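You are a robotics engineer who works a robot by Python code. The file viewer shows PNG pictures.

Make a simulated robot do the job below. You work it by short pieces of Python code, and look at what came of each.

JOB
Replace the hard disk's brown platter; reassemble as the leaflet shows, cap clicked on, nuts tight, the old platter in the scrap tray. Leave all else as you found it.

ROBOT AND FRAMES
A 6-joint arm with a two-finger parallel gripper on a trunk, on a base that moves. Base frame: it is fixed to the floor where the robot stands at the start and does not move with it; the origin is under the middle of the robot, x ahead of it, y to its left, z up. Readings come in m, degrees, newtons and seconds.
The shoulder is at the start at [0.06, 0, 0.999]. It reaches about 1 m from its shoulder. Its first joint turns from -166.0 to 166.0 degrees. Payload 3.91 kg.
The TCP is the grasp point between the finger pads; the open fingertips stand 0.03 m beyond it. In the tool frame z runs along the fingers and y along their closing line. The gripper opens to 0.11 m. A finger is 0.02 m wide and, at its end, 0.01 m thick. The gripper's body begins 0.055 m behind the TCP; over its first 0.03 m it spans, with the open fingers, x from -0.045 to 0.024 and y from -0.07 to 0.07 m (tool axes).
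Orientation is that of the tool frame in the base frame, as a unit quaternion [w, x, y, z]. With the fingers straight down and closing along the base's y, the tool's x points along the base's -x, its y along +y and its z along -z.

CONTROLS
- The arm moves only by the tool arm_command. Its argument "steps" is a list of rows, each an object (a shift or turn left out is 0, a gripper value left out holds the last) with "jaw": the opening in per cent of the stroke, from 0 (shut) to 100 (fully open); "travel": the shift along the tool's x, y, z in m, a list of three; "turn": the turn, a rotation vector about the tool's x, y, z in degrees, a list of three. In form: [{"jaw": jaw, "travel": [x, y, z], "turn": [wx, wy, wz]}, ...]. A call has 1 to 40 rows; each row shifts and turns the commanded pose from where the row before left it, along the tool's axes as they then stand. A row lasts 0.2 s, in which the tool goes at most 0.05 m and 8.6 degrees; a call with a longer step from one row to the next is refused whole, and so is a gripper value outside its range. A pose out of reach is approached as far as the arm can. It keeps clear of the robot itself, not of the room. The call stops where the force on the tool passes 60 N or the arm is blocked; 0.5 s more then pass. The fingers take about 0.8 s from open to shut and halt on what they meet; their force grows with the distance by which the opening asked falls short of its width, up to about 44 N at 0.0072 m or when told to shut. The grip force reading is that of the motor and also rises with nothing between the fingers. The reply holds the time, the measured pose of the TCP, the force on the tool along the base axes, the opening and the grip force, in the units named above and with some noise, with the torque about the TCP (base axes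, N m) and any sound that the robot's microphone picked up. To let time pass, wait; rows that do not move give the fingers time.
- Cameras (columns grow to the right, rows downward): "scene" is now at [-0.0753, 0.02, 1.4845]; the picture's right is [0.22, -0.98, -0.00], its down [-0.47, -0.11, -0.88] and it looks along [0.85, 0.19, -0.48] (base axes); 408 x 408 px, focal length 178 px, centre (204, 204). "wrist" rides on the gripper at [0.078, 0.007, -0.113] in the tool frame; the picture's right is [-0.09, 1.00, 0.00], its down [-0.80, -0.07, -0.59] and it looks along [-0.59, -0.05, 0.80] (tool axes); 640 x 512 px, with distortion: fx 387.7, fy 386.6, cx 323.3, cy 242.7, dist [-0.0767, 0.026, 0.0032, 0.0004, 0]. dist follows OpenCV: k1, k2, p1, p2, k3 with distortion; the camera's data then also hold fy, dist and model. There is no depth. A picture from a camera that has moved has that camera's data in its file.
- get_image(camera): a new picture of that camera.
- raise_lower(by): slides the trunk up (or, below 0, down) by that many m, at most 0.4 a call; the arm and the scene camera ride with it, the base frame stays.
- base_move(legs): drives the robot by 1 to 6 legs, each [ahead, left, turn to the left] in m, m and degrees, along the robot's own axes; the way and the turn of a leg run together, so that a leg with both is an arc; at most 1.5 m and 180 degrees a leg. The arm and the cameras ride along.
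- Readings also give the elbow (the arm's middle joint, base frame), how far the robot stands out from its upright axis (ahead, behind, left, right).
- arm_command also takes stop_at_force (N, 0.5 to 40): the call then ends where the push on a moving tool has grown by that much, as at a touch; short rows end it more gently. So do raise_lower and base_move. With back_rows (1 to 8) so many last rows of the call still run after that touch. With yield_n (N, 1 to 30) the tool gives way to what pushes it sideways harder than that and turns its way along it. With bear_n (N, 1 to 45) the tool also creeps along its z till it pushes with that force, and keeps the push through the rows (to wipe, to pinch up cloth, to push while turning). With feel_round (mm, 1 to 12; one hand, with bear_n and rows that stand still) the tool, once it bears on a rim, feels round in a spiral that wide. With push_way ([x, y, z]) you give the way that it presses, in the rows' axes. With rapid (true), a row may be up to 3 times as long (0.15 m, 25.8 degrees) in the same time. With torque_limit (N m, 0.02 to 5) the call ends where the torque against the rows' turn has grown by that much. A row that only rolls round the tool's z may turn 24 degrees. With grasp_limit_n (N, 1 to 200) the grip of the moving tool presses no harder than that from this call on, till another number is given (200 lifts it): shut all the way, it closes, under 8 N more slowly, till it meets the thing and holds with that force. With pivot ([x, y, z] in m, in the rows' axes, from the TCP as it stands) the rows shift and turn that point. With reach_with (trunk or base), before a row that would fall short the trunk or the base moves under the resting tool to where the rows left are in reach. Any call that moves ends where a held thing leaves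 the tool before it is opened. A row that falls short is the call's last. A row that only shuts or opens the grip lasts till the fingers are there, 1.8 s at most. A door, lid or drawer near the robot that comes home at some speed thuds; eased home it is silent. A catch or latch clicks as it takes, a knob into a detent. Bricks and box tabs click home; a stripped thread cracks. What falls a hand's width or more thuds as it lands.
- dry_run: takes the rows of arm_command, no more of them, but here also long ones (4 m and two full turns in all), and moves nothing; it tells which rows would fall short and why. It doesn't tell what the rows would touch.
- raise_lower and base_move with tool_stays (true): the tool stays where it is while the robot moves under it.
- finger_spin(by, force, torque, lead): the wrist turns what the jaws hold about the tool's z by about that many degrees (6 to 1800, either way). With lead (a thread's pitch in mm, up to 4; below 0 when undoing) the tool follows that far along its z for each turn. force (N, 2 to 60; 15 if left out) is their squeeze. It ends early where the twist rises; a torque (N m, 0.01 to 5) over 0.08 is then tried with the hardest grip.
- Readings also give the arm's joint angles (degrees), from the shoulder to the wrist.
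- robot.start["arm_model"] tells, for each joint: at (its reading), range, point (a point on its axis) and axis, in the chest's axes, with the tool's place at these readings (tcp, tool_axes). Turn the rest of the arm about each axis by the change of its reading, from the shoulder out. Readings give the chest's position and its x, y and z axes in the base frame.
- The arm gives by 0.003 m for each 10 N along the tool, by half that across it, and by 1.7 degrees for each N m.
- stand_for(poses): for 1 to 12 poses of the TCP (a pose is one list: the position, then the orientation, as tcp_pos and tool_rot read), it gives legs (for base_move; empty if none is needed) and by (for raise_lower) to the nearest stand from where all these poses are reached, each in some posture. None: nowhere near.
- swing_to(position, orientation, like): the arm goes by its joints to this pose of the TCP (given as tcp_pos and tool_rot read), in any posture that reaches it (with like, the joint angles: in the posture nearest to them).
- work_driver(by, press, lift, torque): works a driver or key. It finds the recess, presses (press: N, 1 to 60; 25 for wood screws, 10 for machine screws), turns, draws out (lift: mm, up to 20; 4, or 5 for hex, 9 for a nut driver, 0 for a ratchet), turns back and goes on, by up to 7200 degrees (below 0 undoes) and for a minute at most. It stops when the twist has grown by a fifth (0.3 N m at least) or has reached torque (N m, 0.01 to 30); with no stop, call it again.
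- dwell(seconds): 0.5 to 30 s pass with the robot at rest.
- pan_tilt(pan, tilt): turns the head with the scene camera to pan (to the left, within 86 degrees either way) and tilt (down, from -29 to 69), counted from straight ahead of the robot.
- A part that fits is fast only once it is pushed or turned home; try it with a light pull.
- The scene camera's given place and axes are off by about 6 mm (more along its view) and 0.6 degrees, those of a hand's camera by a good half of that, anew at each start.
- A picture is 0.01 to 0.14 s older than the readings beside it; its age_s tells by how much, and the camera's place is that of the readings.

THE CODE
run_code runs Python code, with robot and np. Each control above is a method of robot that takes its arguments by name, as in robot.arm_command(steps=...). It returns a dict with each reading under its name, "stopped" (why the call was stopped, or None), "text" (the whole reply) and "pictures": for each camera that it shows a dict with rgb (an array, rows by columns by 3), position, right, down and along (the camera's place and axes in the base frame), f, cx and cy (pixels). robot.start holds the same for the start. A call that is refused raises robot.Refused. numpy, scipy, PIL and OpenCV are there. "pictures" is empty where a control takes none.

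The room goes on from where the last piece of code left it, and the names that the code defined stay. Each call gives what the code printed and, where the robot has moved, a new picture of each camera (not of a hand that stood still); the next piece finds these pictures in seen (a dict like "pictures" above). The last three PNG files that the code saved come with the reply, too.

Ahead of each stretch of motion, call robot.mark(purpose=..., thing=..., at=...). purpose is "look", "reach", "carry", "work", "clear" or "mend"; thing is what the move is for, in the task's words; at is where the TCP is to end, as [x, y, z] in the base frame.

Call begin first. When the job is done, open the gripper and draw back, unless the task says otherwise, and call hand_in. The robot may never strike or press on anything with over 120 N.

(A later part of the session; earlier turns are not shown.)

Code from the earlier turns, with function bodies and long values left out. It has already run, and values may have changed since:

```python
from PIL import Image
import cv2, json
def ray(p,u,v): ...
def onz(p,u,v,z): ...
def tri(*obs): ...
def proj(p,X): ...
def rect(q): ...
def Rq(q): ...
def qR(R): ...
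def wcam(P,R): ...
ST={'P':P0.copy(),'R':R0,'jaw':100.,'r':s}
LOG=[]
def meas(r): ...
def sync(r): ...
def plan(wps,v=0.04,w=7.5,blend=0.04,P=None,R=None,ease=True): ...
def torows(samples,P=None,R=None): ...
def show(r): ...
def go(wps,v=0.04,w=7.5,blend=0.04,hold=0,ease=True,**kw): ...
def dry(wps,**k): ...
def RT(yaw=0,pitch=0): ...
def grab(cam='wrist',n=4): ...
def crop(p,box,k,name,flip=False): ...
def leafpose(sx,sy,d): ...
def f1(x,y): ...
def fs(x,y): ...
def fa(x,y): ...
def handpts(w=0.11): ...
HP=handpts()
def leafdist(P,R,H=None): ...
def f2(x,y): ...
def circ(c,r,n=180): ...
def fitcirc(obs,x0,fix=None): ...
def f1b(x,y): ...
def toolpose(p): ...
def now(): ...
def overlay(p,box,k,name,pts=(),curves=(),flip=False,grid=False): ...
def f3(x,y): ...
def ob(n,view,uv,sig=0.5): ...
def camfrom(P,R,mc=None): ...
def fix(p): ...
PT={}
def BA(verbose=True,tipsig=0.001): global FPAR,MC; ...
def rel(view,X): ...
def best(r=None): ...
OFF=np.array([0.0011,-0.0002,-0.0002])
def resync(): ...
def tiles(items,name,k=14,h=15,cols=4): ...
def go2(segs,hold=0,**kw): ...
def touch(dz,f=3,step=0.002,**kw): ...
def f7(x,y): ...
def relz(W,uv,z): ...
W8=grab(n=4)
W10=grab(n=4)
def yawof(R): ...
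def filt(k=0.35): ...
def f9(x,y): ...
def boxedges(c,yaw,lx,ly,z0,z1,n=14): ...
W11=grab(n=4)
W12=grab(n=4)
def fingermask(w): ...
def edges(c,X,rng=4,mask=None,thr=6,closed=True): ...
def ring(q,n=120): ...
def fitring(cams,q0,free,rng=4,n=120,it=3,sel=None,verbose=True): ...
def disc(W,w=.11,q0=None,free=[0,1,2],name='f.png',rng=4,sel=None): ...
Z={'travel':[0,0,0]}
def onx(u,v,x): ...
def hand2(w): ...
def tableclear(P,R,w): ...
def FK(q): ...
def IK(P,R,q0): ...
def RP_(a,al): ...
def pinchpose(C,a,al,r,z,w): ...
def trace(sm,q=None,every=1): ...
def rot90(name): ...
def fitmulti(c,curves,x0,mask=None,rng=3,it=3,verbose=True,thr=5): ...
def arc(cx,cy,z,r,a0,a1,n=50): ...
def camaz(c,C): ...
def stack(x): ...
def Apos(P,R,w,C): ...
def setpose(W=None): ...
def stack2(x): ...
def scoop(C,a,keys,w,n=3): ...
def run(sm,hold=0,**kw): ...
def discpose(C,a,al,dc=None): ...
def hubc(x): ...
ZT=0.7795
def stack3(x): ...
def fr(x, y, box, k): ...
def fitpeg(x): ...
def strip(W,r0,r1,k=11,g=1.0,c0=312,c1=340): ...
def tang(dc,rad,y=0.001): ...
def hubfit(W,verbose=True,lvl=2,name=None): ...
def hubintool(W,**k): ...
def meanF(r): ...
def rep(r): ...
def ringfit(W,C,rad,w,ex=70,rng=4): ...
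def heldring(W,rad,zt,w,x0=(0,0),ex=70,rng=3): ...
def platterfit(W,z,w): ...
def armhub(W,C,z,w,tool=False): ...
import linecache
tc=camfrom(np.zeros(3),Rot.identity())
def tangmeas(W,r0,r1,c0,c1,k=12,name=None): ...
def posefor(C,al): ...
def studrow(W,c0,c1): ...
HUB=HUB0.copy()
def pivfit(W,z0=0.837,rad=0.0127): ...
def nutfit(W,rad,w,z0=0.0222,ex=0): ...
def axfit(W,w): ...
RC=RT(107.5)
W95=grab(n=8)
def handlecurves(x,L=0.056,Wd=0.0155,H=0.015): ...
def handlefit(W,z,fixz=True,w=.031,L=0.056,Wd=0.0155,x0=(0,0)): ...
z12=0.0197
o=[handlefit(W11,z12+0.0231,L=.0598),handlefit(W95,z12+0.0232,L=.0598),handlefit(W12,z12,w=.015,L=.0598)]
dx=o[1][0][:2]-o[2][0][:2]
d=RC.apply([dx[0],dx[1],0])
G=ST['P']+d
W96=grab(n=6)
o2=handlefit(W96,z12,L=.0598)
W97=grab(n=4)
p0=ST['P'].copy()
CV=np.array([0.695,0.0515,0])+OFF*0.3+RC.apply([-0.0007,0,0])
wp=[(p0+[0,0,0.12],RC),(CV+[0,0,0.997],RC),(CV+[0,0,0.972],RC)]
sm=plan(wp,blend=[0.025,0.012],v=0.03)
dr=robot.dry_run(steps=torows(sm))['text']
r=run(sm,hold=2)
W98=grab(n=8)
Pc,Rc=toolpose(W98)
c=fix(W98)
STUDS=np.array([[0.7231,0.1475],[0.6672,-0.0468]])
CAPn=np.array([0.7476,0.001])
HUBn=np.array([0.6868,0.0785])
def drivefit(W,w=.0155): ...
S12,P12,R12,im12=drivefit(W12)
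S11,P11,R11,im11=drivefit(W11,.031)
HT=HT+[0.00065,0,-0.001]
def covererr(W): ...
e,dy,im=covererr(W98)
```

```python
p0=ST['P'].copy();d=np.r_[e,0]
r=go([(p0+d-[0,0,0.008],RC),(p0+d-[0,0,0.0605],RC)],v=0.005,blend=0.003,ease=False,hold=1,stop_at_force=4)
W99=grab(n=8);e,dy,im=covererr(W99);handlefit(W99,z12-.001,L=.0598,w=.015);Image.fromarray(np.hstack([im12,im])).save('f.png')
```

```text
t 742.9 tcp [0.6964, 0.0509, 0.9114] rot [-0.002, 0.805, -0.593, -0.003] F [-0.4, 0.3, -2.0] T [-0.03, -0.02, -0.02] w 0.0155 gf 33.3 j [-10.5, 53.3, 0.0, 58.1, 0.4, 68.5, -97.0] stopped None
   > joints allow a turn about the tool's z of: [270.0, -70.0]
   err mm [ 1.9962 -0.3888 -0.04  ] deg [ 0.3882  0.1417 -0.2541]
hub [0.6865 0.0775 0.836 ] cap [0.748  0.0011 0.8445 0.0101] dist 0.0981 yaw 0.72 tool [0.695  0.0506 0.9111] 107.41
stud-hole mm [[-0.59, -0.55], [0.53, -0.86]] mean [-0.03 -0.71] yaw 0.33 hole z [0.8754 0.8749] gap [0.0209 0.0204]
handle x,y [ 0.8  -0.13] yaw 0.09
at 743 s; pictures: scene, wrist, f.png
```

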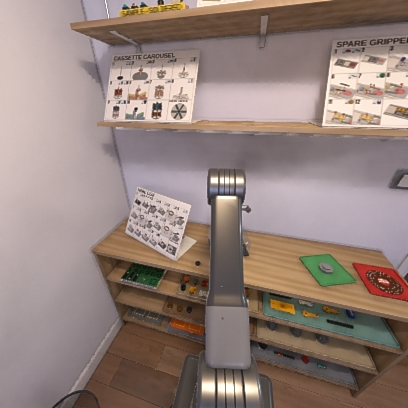

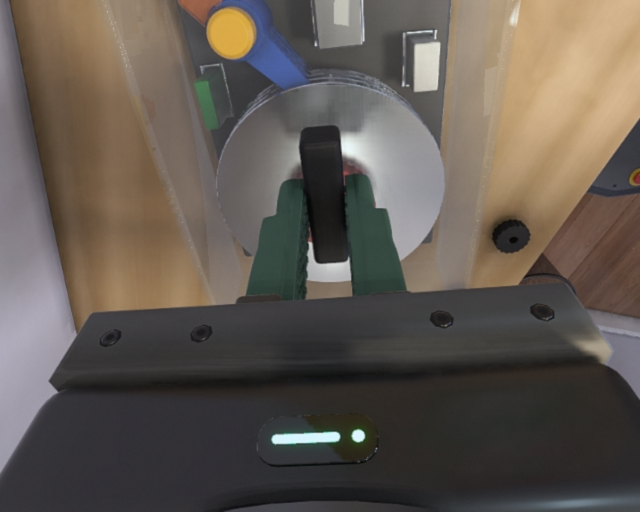

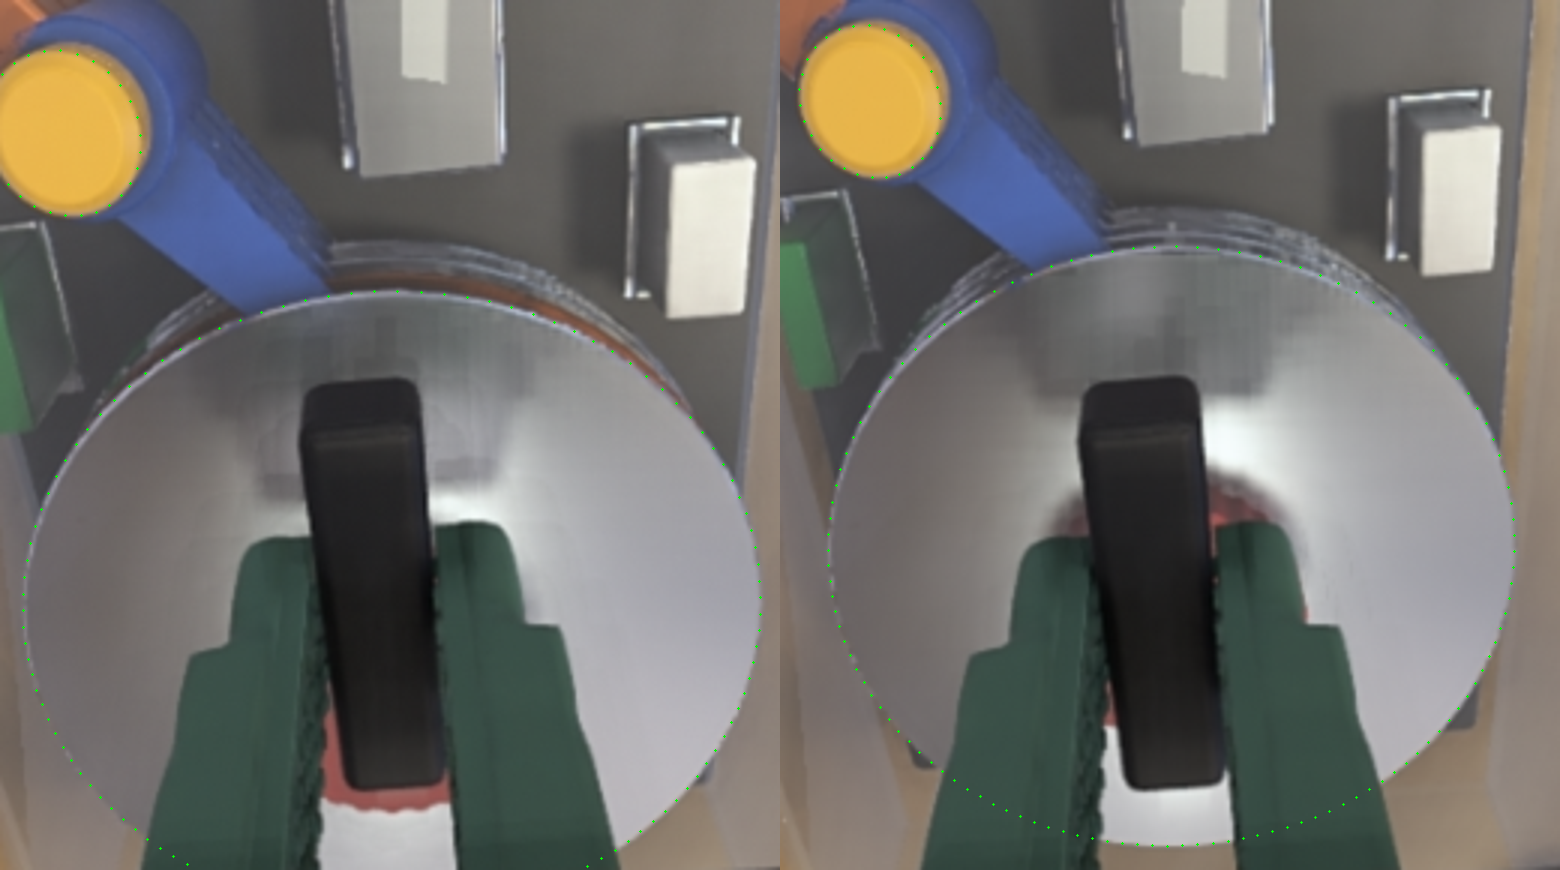

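```python
p0=ST['P'].copy();d=np.array([-0.0001,-0.0006,0])
r=go([(p0+d-[0,0,0.002],RC),(p0+d-[0,0,0.025],RC)],v=0.0018,blend=0.001,ease=False,stop_at_force=3.5)
W100=grab(n=8);e,dy,im=covererr(W100);handlefit(W100,z12-.001,L=.0598,w=.015);Image.fromarray(np.hstack([im12,im])).save('f.png')
```

```text
t 746.2 tcp [0.6952, 0.0523, 0.8922] rot [-0.002, 0.806, -0.593, -0.002] F [0.1, -0.3, 0.2] T [0.02, -0.13, -0.02] w 0.0155 gf 32.8 j [-10.4, 54.7, 0.0, 59.0, 0.4, 66.2, -97.1] stopped stopped in row 14: the force on the tool changed by as much as was asked; the commanded pose now lies on the row's line, as far along as the tool got
   > joints allow a turn about the tool's z of: [270.0, -70.0]
   > stopped in row 14: the force on the tool changed by as much as was asked; the commanded pose now lies on the row's line, as far along as the tool got
   err mm [0.8962 1.6112 5.76  ] deg [ 0.3201  0.0493 -0.1862]
hub [0.6853 0.0805 0.8357] cap [0.7474 0.0037 0.8442 0.0102] dist 0.0987 yaw 0.87 tool [0.694  0.0523 0.8911] 107.41
stud-hole mm [[-1.06, 0.8], [0.58, 0.35]] mean [-0.24  0.58] yaw 0.48 hole z [0.8556 0.8545] gap [0.0014 0.0004]
handle x,y [ 0.8  -0.11] yaw 0.11
at 746 s; pictures: scene, wrist, f.png
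```

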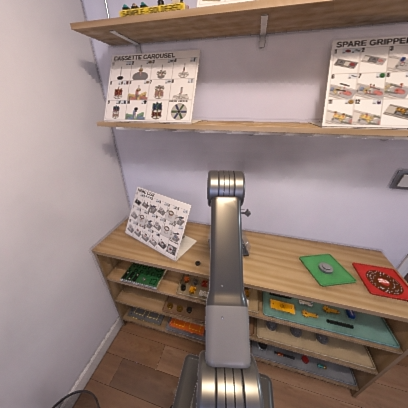

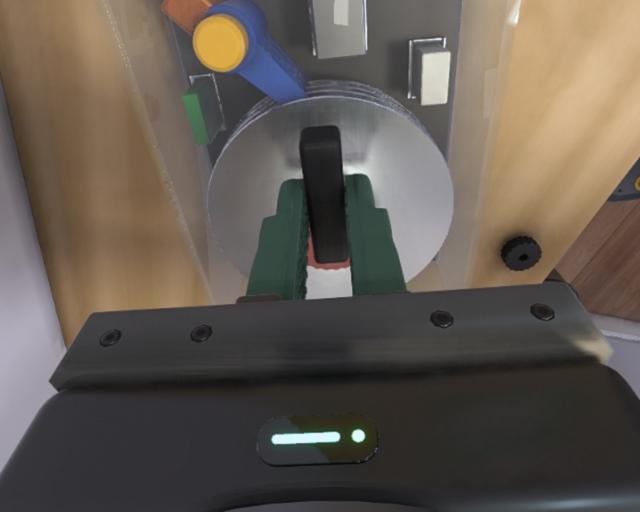

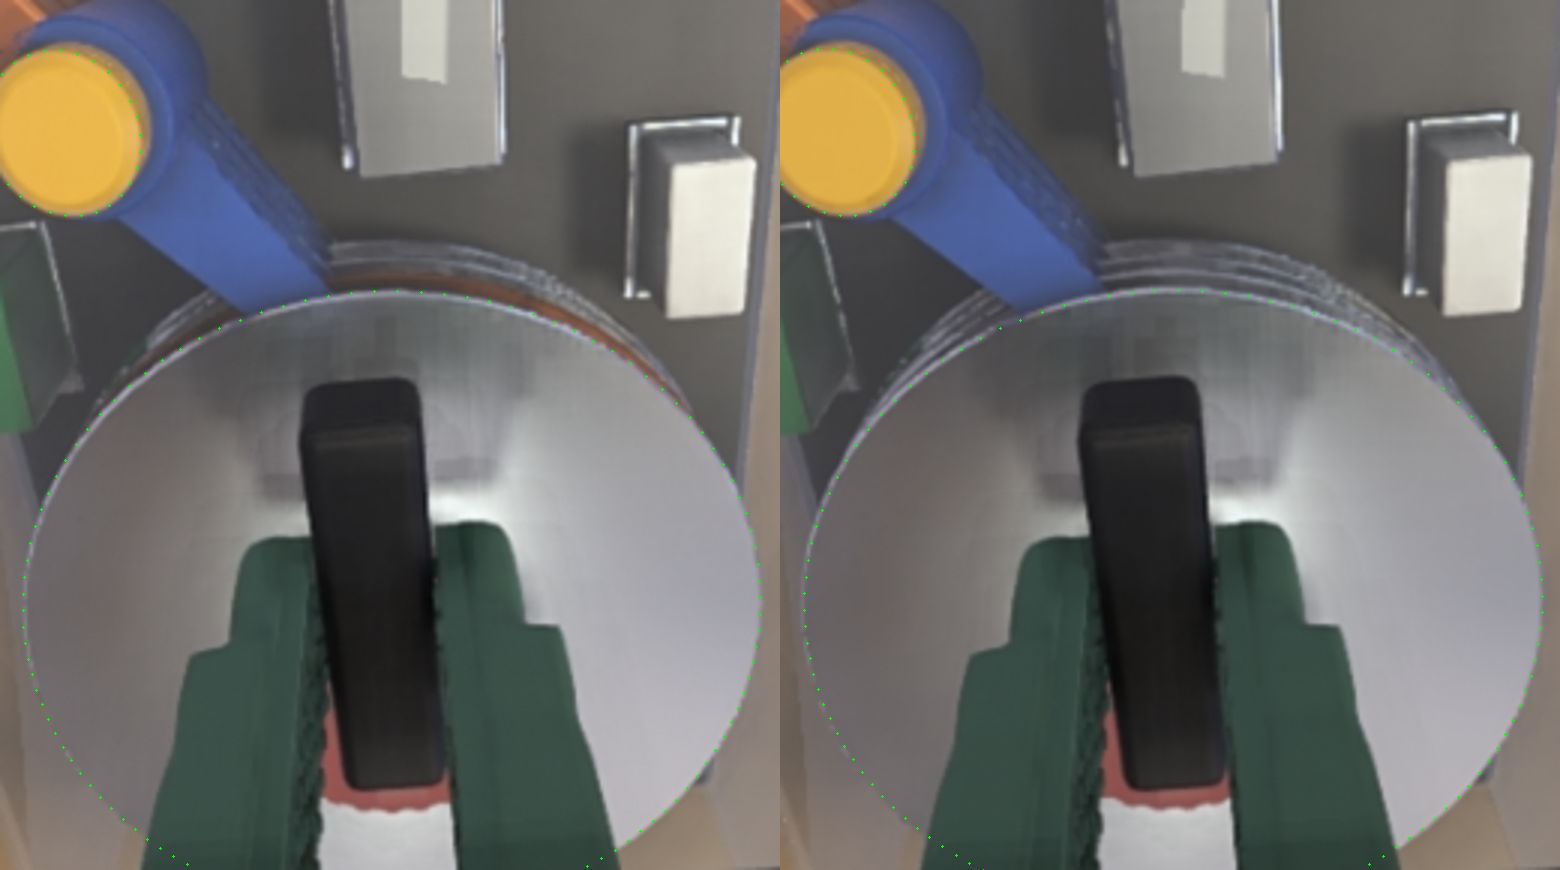

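```python
for nm,S in (('L',STUDS[0]),('R',STUDS[1])):
    print(nm,[(y,round(float(leafdist(np.array([S[0],S[1],0.895]),RT(y))),3)) for y in range(-150,196,15)])
print(HP.min(0),HP.max(0))
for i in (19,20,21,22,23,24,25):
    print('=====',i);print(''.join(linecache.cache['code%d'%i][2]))
for n in ('W3','W4','W5','W6','W7','W8','W9','W10'):
    if n in globals(): P,R=toolpose(globals()[n]);print(n,P,round(yawof(R),1))
```

```text
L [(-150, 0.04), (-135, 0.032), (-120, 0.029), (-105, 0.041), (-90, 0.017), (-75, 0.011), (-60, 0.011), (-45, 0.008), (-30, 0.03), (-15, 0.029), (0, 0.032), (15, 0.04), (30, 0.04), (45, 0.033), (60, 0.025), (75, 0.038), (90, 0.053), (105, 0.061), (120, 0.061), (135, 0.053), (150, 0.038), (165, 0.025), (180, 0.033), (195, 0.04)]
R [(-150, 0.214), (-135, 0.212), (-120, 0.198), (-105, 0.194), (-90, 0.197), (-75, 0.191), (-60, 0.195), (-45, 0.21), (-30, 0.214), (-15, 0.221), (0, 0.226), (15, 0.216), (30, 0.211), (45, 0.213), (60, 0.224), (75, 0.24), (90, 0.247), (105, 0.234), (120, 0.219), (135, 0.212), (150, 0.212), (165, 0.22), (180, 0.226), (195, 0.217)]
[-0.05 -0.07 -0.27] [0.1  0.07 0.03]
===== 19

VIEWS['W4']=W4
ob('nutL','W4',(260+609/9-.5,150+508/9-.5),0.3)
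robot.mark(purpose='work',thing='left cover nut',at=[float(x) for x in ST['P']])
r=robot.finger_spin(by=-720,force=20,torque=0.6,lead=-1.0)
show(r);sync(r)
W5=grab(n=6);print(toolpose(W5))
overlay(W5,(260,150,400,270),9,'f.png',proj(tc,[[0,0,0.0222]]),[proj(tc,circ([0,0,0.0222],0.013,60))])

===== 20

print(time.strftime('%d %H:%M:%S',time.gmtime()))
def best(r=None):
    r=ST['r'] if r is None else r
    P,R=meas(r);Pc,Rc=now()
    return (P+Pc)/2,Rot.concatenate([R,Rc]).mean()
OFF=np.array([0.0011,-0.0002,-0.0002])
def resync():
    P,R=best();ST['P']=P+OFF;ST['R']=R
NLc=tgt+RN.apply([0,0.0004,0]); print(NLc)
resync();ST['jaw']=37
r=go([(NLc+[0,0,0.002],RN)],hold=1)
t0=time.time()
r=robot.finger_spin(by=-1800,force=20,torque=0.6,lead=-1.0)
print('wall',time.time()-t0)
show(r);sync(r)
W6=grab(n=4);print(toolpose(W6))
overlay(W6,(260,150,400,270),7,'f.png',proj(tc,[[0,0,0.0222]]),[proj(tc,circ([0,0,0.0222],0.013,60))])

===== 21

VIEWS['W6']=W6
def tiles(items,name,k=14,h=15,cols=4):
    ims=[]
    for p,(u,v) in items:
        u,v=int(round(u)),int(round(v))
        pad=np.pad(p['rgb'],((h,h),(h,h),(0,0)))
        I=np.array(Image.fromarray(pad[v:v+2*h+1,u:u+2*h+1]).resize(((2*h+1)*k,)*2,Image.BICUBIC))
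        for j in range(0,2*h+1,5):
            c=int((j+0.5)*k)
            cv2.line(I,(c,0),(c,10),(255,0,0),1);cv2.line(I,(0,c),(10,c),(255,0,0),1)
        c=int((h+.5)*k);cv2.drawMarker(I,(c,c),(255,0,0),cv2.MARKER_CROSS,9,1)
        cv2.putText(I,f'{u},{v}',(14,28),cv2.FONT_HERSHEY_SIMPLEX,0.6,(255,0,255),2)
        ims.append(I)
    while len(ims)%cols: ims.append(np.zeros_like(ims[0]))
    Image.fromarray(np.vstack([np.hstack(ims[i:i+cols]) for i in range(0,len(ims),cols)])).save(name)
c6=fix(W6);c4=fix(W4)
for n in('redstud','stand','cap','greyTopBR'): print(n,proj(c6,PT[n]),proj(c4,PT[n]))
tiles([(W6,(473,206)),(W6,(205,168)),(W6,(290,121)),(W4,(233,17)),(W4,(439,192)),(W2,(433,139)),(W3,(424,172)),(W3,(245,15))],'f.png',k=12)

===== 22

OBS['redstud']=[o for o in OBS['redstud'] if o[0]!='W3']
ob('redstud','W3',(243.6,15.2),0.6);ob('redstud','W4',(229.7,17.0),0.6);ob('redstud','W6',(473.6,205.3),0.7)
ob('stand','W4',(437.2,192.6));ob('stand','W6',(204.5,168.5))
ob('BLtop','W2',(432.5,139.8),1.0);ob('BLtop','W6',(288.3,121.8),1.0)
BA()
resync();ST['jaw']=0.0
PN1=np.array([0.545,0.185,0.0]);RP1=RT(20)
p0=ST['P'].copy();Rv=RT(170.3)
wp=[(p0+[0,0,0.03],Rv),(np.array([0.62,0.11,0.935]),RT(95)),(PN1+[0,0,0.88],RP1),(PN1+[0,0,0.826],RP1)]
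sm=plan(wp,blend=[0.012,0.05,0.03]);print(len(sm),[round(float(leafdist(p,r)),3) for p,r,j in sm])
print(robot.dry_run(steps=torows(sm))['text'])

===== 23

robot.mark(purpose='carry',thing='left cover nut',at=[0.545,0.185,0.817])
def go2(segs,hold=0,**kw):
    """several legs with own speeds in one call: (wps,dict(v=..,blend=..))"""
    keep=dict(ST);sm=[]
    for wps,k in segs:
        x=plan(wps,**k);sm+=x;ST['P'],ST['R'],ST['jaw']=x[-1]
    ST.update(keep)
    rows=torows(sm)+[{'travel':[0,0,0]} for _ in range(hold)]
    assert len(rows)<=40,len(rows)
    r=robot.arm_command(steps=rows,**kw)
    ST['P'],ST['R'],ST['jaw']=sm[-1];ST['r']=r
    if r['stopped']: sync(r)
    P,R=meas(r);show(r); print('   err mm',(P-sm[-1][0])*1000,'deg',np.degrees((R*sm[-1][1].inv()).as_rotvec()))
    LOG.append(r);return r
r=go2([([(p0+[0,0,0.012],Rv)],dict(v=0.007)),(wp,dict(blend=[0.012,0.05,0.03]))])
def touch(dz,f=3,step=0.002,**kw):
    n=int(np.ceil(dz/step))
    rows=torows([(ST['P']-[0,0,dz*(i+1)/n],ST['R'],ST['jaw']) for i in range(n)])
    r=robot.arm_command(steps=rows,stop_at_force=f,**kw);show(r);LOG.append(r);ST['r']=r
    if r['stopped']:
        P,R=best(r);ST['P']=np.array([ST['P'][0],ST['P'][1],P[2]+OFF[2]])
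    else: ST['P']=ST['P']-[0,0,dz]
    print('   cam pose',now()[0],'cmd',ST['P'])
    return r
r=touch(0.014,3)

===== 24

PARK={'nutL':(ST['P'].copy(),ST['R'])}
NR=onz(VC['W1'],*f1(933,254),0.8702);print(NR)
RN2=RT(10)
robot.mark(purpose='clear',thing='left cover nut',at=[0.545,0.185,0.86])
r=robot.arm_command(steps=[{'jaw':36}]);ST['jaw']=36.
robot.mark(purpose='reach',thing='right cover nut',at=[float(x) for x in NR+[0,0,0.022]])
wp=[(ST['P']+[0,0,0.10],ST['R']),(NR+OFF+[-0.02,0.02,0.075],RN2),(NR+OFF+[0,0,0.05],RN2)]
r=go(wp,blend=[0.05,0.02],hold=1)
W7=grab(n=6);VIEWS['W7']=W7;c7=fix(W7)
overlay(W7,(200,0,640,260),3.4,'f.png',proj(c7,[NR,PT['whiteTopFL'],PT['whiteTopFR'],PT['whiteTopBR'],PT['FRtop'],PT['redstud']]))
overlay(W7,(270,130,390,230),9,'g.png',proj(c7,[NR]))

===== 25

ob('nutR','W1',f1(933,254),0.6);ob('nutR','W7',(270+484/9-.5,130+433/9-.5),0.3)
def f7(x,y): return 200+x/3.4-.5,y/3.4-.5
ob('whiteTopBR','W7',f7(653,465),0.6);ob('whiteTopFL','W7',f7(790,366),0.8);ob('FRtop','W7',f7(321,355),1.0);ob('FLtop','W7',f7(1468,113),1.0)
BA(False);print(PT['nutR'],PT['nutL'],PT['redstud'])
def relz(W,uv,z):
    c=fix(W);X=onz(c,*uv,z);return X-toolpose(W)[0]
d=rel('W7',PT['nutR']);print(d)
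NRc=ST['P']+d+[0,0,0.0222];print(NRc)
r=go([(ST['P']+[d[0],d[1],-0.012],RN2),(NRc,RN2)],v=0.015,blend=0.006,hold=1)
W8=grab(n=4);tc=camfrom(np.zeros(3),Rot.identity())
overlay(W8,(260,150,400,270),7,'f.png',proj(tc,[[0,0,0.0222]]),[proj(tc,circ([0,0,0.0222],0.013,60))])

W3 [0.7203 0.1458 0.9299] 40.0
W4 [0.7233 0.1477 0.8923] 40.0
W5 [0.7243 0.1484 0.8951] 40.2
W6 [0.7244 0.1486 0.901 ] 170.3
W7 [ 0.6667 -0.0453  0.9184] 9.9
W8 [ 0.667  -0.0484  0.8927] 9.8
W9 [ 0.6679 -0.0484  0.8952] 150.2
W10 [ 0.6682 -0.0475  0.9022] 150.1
at 746 s; pictures: none, as the robot has not moved
```

```python
robot.mark(purpose='clear',thing='cover',at=[0.695,0.052,0.93])
r=robot.arm_command(steps=[{'jaw':28}]);ST['jaw']=28.;ST['r']=r;show(r)
setpose();RNr=RT(105);NP=np.array([0.5345,0.1095,0.8155])
robot.mark(purpose='reach',thing='right cover nut',at=[float(x) for x in NP])
hp=np.array([NP[0],NP[1],0])
r=go([(ST['P']+[0,0,0.04],RC,28),(hp+[0,0,0.93],RNr,35),(hp+[0,0,0.846],RNr,35)],blend=[0.02,0.04],hold=1)
W101=grab(n=6);c=fix(W101);Pc,Rc=toolpose(W101);print(Pc,best()[0])
q,c=ringfit(W101,[NP[0],NP[1],ZT+.013],.013,.0385,rng=5)
overlay(W101,(280,125,380,220),10,'f.png',proj(c,[q[:3]]),curves=[proj(c,ring(q,60))])
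```

```text
t 747.7 tcp [0.6949, 0.0513, 0.8903] rot [-0.003, 0.805, -0.593, -0.002] F [0.5, -0.7, 0.4] T [0.0, 0.0, 0.02] w 0.0306 gf 0.1 j [-10.4, 54.8, 0.0, 59.0, 0.3, 66.2, -97.2] stopped None
   > mean force: [0.01, -0.03, -0.07]
   > joints allow a turn about the tool's z of: [270.0, -70.0]
t 750.4 tcp [0.5342, 0.1094, 0.8446] rot [0.001, 0.794, -0.608, 0.002] F [0.0, 0.0, 0.2] T [-0.01, 0.01, 0.0] w 0.0384 gf 0.0 j [-20.8, 44.1, 0.0, 91.2, -0.3, 44.6, -84.1] stopped None
   > joints allow a turn about the tool's z of: [250.0, -80.0]
   err mm [-0.3 -0.1 -1.4] deg [-0.2304 -0.1121  0.1143]
[0.5336 0.1096 0.8463] [0.5339 0.1095 0.8455]
ring [0.534  0.1093 0.7925 0.0134] n 74 med 0.37
at 750 s; pictures: scene, wrist, f.png
```

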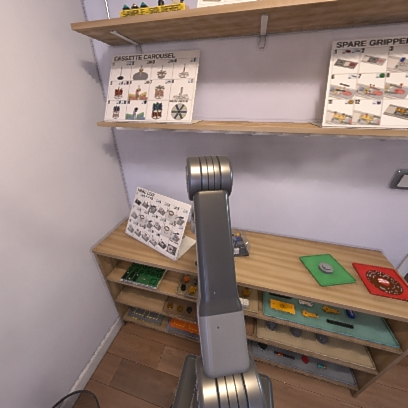

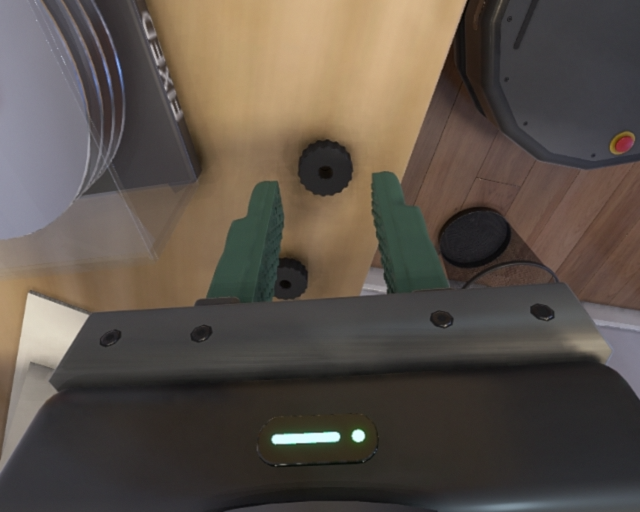

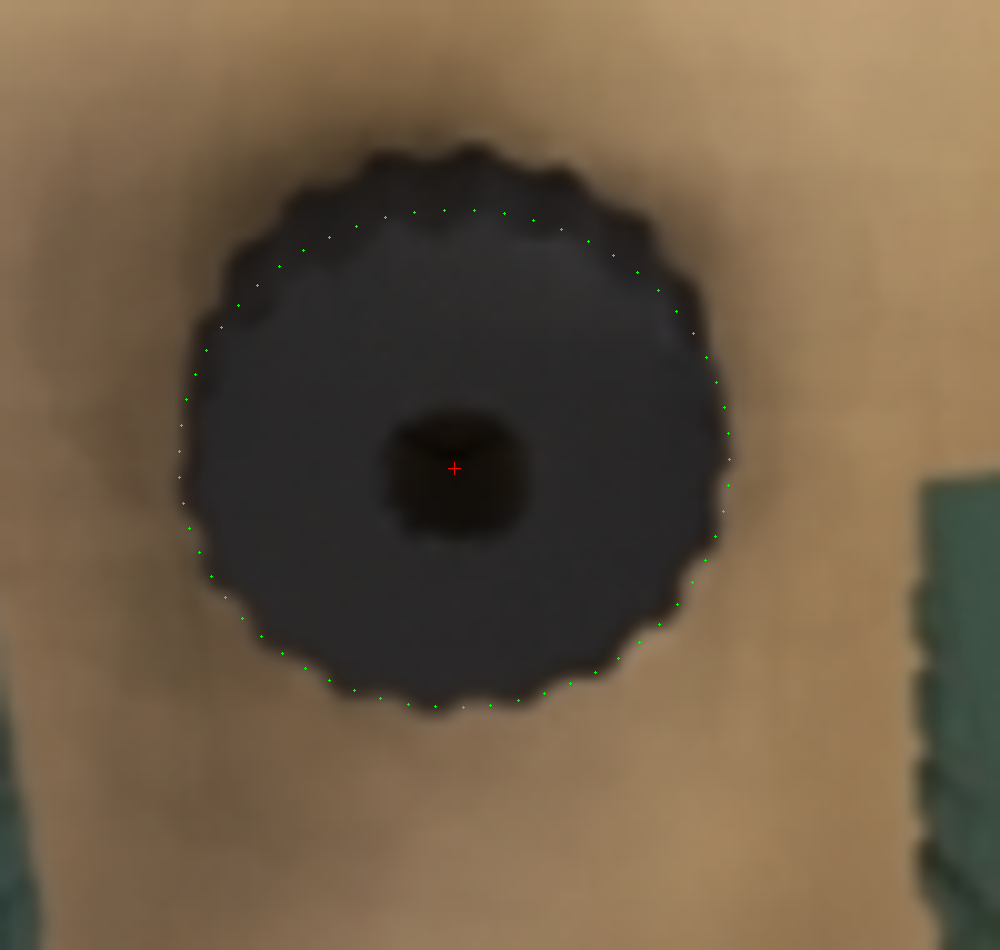

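```python
X=onz(c,280+456/10-.5,125+476/10-.5,ZT+.013);d=X-Pc;print(X,d)
setpose();G=ST['P']+d+[0,0,0.0226];print(G)
r=go([(ST['P']+[d[0],d[1],-0.014],RNr),(G,RNr)],v=0.015,blend=0.006,hold=1)
W102=grab(n=6);print(toolpose(W102)[0],best()[0])
def nutview(W,g=0.6):
    V=dict(W);V['rgb']=(255*(W['rgb']/255.)**g).astype(np.uint8)
    return overlay(V,(285,160,370,245),7,None,proj(tc,[[0,0,0.0222]]),[proj(tc,circ([0,0,.0222],.013,50))])
Image.fromarray(np.hstack([nutview(W) for W in (W8,W10,W102)])).save('b.png')
```

```text
[0.5339 0.1097 0.7925] [ 0.0003  0.0001 -0.0538]
[0.5342 0.1096 0.8142]
t 751.4 tcp [0.5353, 0.1111, 0.8144] rot [0.002, 0.794, -0.608, 0.001] F [-0.1, -0.2, 0.3] T [0.01, 0.02, -0.04] w 0.0384 gf 0.1 j [-20.8, 47.7, 0.0, 91.6, -0.3, 40.7, -84.1] stopped None
   > joints allow a turn about the tool's z of: [250.0, -80.0]
   err mm [1.1226 1.525  0.1642] deg [-0.2516  0.0486  0.1143]
[0.5343 0.1092 0.8138] [0.5348 0.1101 0.8141]
at 751 s; pictures: scene, wrist, b.png
```

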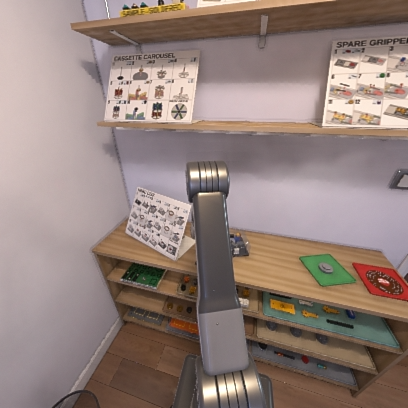

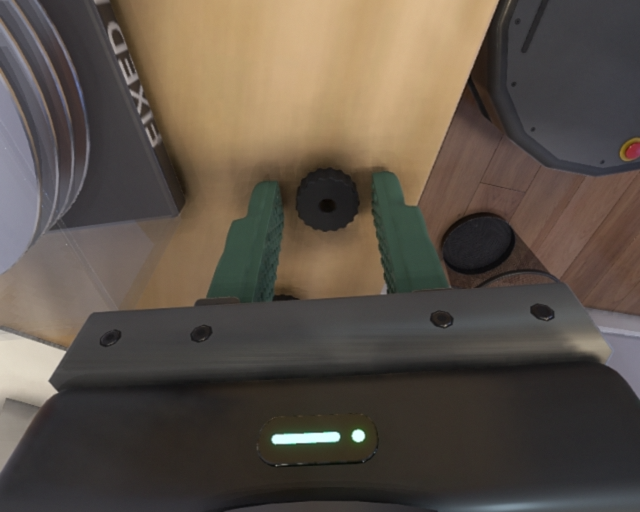

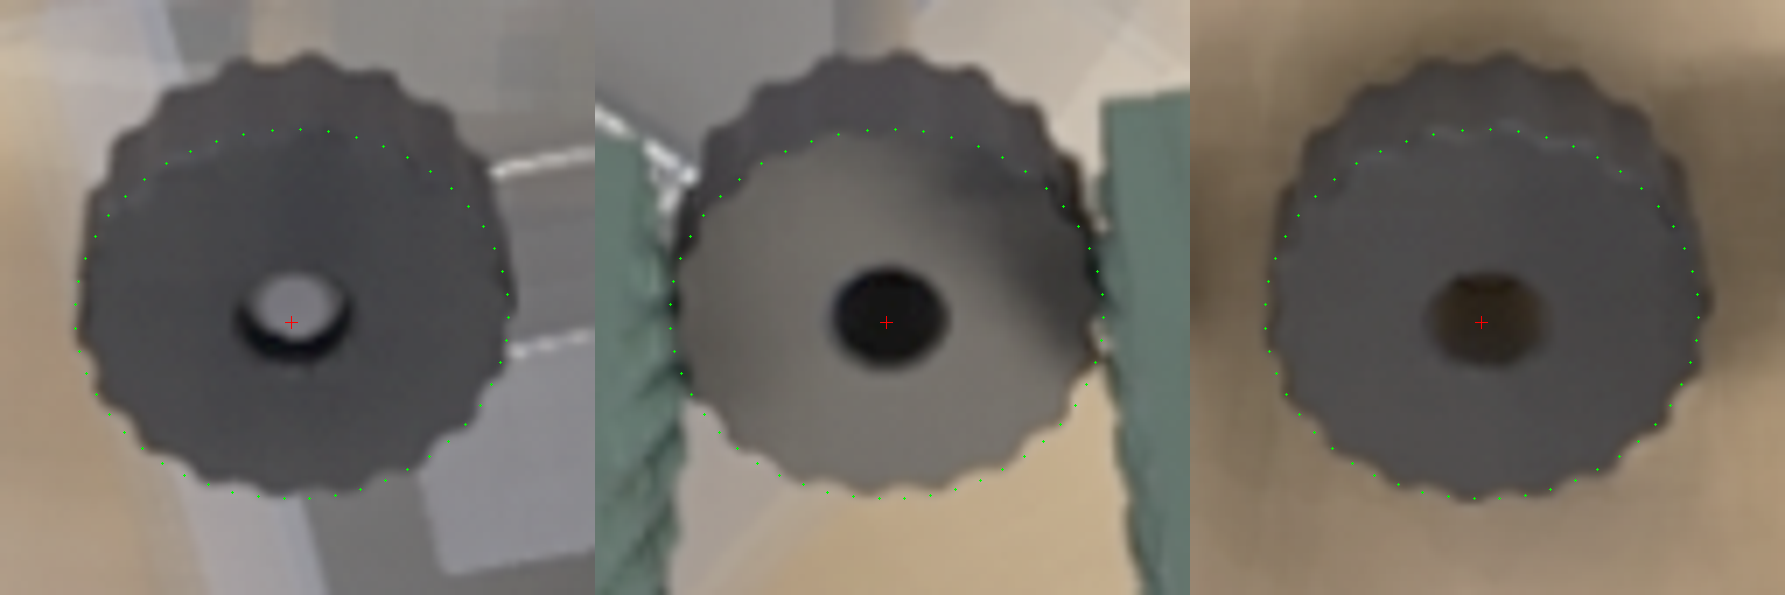

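```python
SR=np.array([0.6674,-0.0468,0.869]);RSr=RT(145)
robot.mark(purpose='carry',thing='right cover nut',at=[0.6674,-0.0468,0.897])
r=robot.arm_command(steps=[{'jaw':0},Z],grasp_limit_n=22);ST['jaw']=0.;show(r);ST['r']=r
setpose();p0=ST['P'].copy();hp=np.array([SR[0],SR[1],0])+OFF*0.3
r=go([(p0+[0,0,0.125],RT(112)),(hp+[0,0,0.96],RSr),(hp+[0,0,0.945],RSr)],blend=[0.06,0.012],hold=2)
W103=grab(n=8);c=fix(W103);Pc,Rc=toolpose(W103);print(Pc,best()[0],np.degrees((Rc*RSr.inv()).as_rotvec()))
A=overlay(W103,(295,85,355,185),9,None,proj(c,[SR,[SR[0],SR[1],0.857],[SR[0],SR[1],0.7955]]));B=np.vstack([nutview(W103),np.zeros((305,595,3),np.uint8)])
Image.fromarray(np.hstack([A,B])).save('f.png')
```

```text
t 753.0 tcp [0.5364, 0.1101, 0.8151] rot [-0.002, 0.794, -0.608, 0.0] F [0.4, 0.4, 1.2] T [-0.02, -0.01, -0.02] w 0.0258 gf 22.0 j [-20.7, 47.5, 0.0, 91.7, 0.2, 40.5, -84.6] stopped None
   > mean force: [0.16, 0.01, 0.25]
   > joints allow a turn about the tool's z of: [250.0, -80.0]
t 755.5 tcp [0.6672, -0.0483, 0.9444] rot [0.0, 0.953, -0.304, 0.002] F [-0.4, -1.3, 0.0] T [-0.03, 0.03, 0.0] w 0.0258 gf 21.7 j [-1.7, 47.6, 0.0, 63.3, -0.1, 68.9, -143.0] stopped None
   > mean force: [-0.07, -0.43, -0.24]
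   > joints allow a turn about the tool's z of: [310.0, -30.0]
   err mm [-0.53 -1.44 -0.54] deg [-0.0689 -0.2185 -0.3846]
[ 0.6646 -0.0486  0.9449] [ 0.6659 -0.0484  0.9447] [-0.0826 -0.2019 -0.2156]
at 756 s; pictures: scene, wrist, f.png
```

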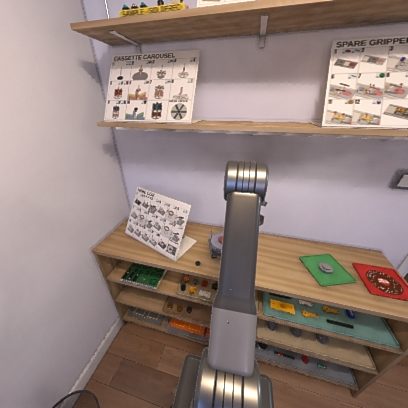

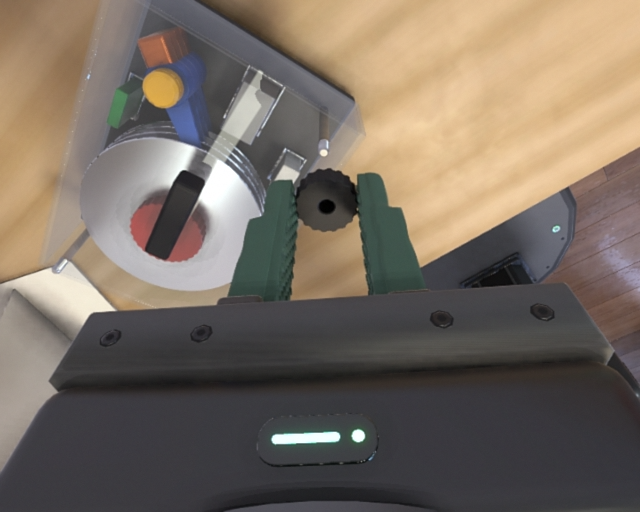

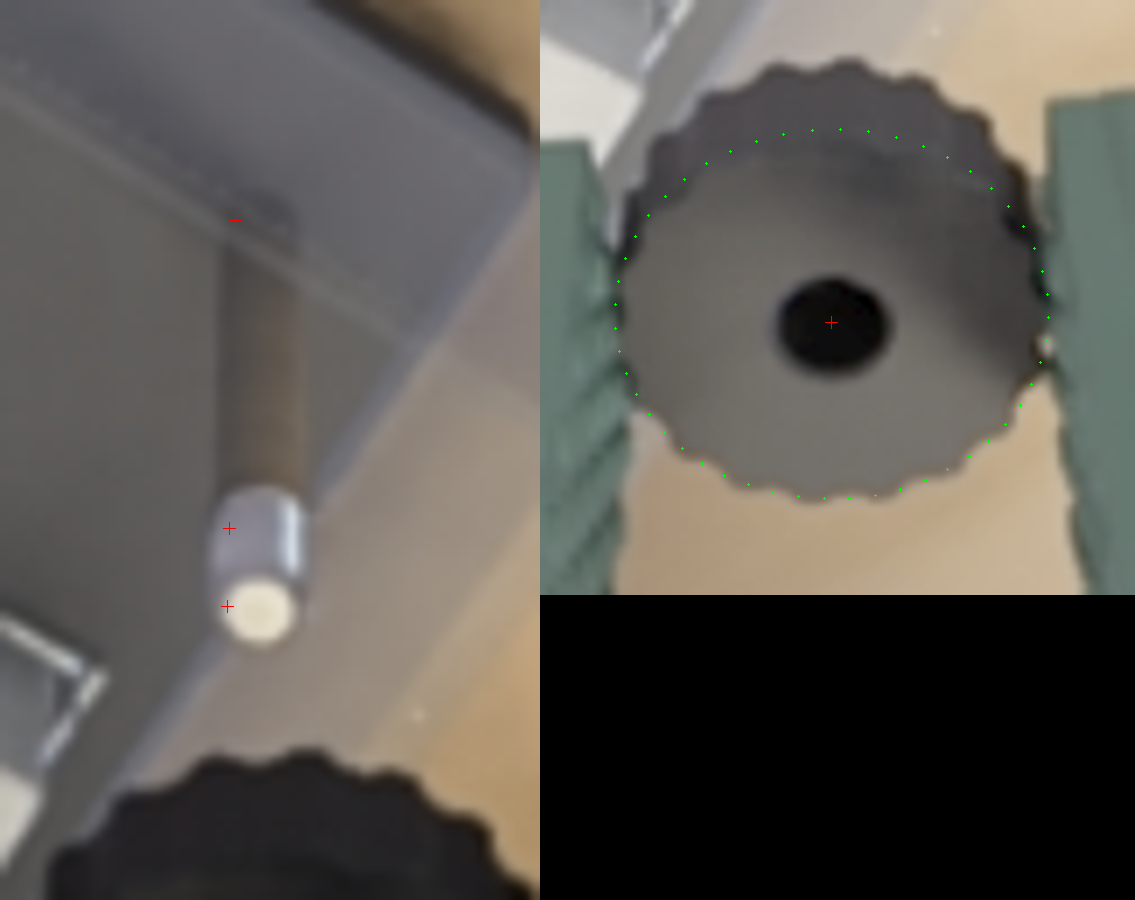

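```python
Xs=onz(c,323.3,152.5,0.869);nutT=np.array([-0.0002,0.0001,0.035])
d=Xs-(Pc+Rc.apply(nutT));print(Xs,d)
def capfit(W,guess=None):
    c=fix(W);g=CAPn if guess is None else guess
    k,E=fitring([(c,fingermask(.026))],[g[0],g[1],0.8445,0.0101],[0,1],rng=7,n=80,sel=lambda a:abs((a-camaz(c,g)+180)%360-180)>50,verbose=False);return k[:2]
k1=capfit(W103);relcap=Xs[:2]-k1;print(k1,relcap)
foot1=onz(c,295+258/9-.5,85+192/9-.5,0.7955);relfoot=Xs[:2]-foot1[:2];print(foot1,relfoot)
setpose();p0=ST['P'].copy();G=p0+[d[0],d[1],d[2]+0.005];print(G)
r=go([(p0+[d[0],d[1],-0.012],RSr),(G,RSr)],v=0.012,blend=0.005,hold=2)
W104=grab(n=8);c=fix(W104);Pc,Rc=toolpose(W104);k2=capfit(W104);S2=np.r_[k2+relcap,0.869]
print(Pc,k2,'stud-nut',S2-(Pc+Rc.apply(nutT)),Rc.inv().apply(S2-Pc))
overlay(W104,(295,105,355,185),10,'f.png',proj(c,[np.r_[S2[:2]-relfoot,0.7955]]))
overlay(W104,(60,50,220,180),6,'g.png',curves=[proj(c,circ([k2[0],k2[1],0.8445],.0101,50))])
```

```text
[ 0.6659 -0.048   0.869 ] [ 0.0014  0.0006 -0.0409]
[0.7454 0.0026] [-0.0795 -0.0506]
[ 0.668  -0.0495  0.7955] [-0.002   0.0015]
[ 0.6673 -0.0479  0.9087]
t 756.8 tcp [0.6682, -0.0469, 0.909] rot [0.003, 0.954, -0.299, -0.003] F [0.1, -0.8, -0.3] T [-0.02, 0.03, 0.02] w 0.0258 gf 21.5 j [-1.8, 50.4, 0.0, 64.4, -0.2, 65.4, -143.3] stopped None
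   > mean force: [-0.17, -0.15, -0.26]
   > joints allow a turn about the tool's z of: [310.0, -30.0]
   err mm [0.875  0.9542 0.2572] deg [-0.2245  0.4313  0.1962]
[ 0.6667 -0.0492  0.9093] [0.7466 0.0018] stud-nut [ 0.0009  0.0005 -0.0053] [ 0.0002 -0.0009  0.0403]
at 757 s; pictures: scene, wrist, f.png, g.png
```

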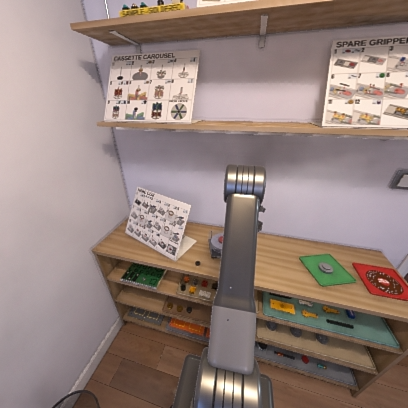

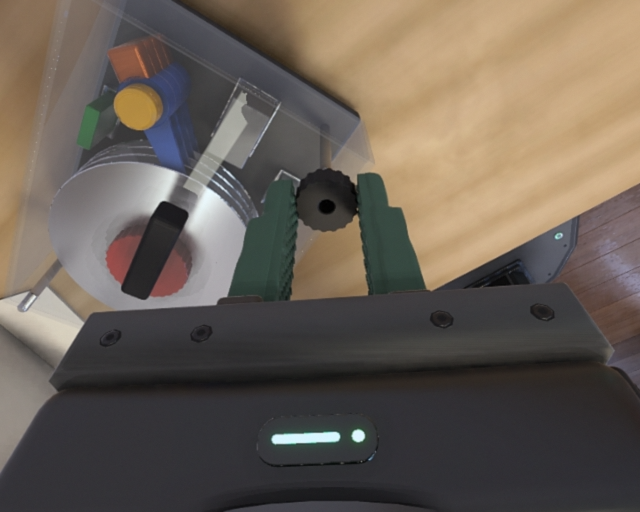

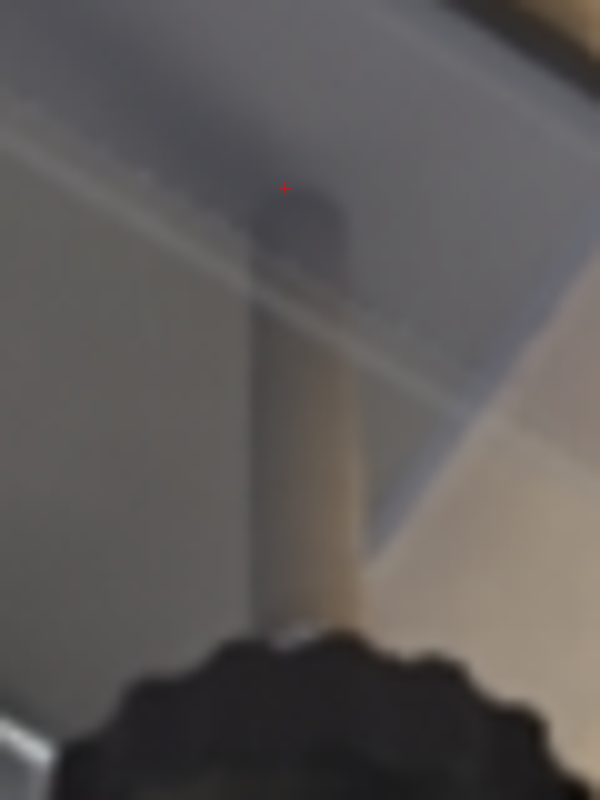

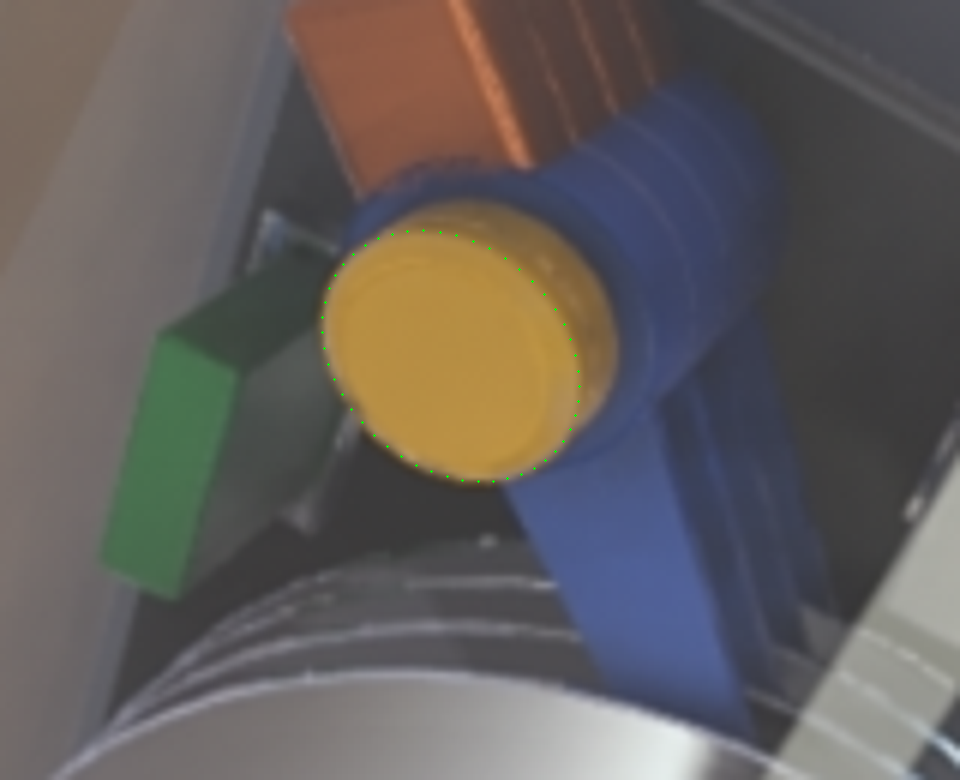

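```python
print(proj(tc,[[0,0,0.055],[0,0,0.11]]))
p0=ST['P'].copy()+RSr.apply([0.0003,-0.0002,0])
r=run([(p0-[0,0,.0015*i],RSr,0.) for i in range(1,12)],hold=3,stop_at_force=3)
W105=grab(n=8);c=fix(W105);Pc,Rc=toolpose(W105);print(Pc,best()[0],meanF(r))
A=overlay(W105,(295,105,355,190),7,None,proj(tc,[[0,0,0.055],[0,0,0.08],[0.003,0,Pc[2]-.7955]]))
Image.fromarray(np.hstack([A,nutview(W105)])).save('f.png')
```

```text
[[325.768  170.6447]
 [325.269  130.1312]]
t 759.3 tcp [0.668, -0.0468, 0.8957] rot [0.003, 0.954, -0.299, -0.003] F [-0.2, 0.8, -0.4] T [0.02, 0.0, -0.06] w 0.0258 gf 21.3 j [-1.8, 51.4, 0.0, 64.8, -0.2, 64.0, -143.4] stopped stopped in row 10: the force on the tool changed by as much as was asked; the commanded pose now lies on the row's line, as far along as the tool got
   > joints allow a turn about the tool's z of: [310.0, -30.0]
   > stopped in row 10: the force on the tool changed by as much as was asked; the commanded pose now lies on the row's line, as far along as the tool got
   err mm [0.3145 1.0625 3.4572] deg [-0.2245  0.4313  0.1962]
[ 0.6682 -0.0484  0.8957] [ 0.6681 -0.0476  0.8957] [-0.2  0.8 -0.4]
at 759 s; pictures: scene, wrist, f.png
```

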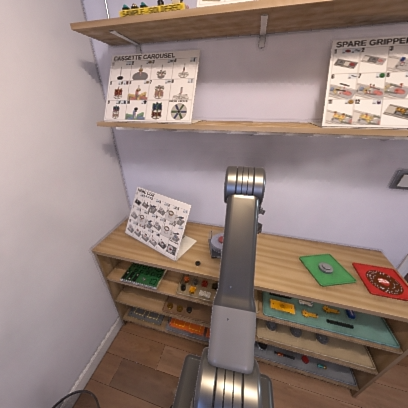

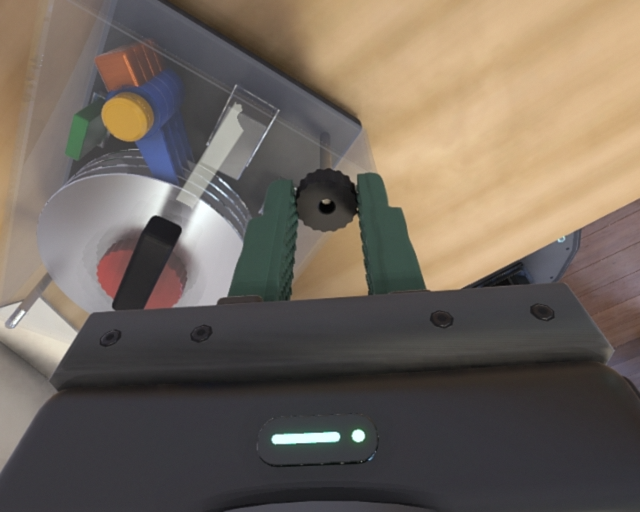

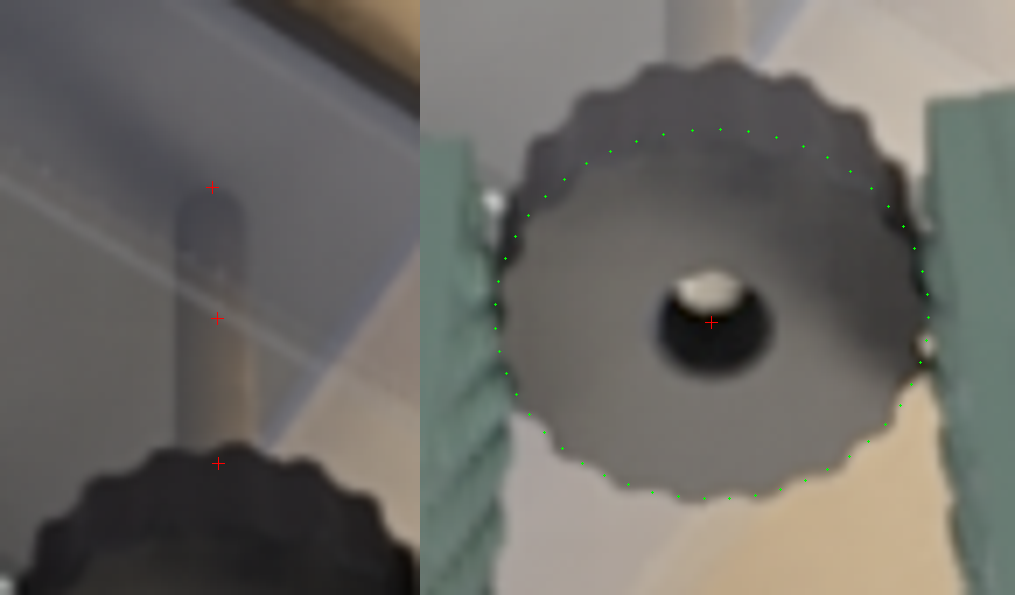

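```python
robot.mark(purpose='work',thing='right cover nut',at=[0.6674,-0.0468,0.892])
r=robot.finger_spin(by=1800,force=20,torque=0.5,lead=1.0)
show(r);ST['r']=r;LOG.append(r);setpose()
W106=grab(n=8);print(toolpose(W106)[0],best()[0],yawof(best()[1]))
Image.fromarray(np.hstack([nutview(W) for W in (W8,W105,W106)])).save('b.png')
```

```text
t 819.9 tcp [0.6684, -0.0471, 0.8957] rot [-0.002, 0.954, 0.299, -0.001] F [0.2, 0.8, -0.8] T [-0.03, 0.04, 0.01] w 0.0407 gf 0.1 j [-1.7, 51.4, 0.0, 65.1, 0.1, 63.6, 146.9] stopped None
   > mean force: [-0.13, 0.26, -0.24]
   > fingers rolled: 1190.0
   > strokes: 7
[ 0.6675 -0.0481  0.8954] [ 0.668  -0.0476  0.8956] -145.17741344606995
at 820 s; pictures: scene, wrist, b.png
```

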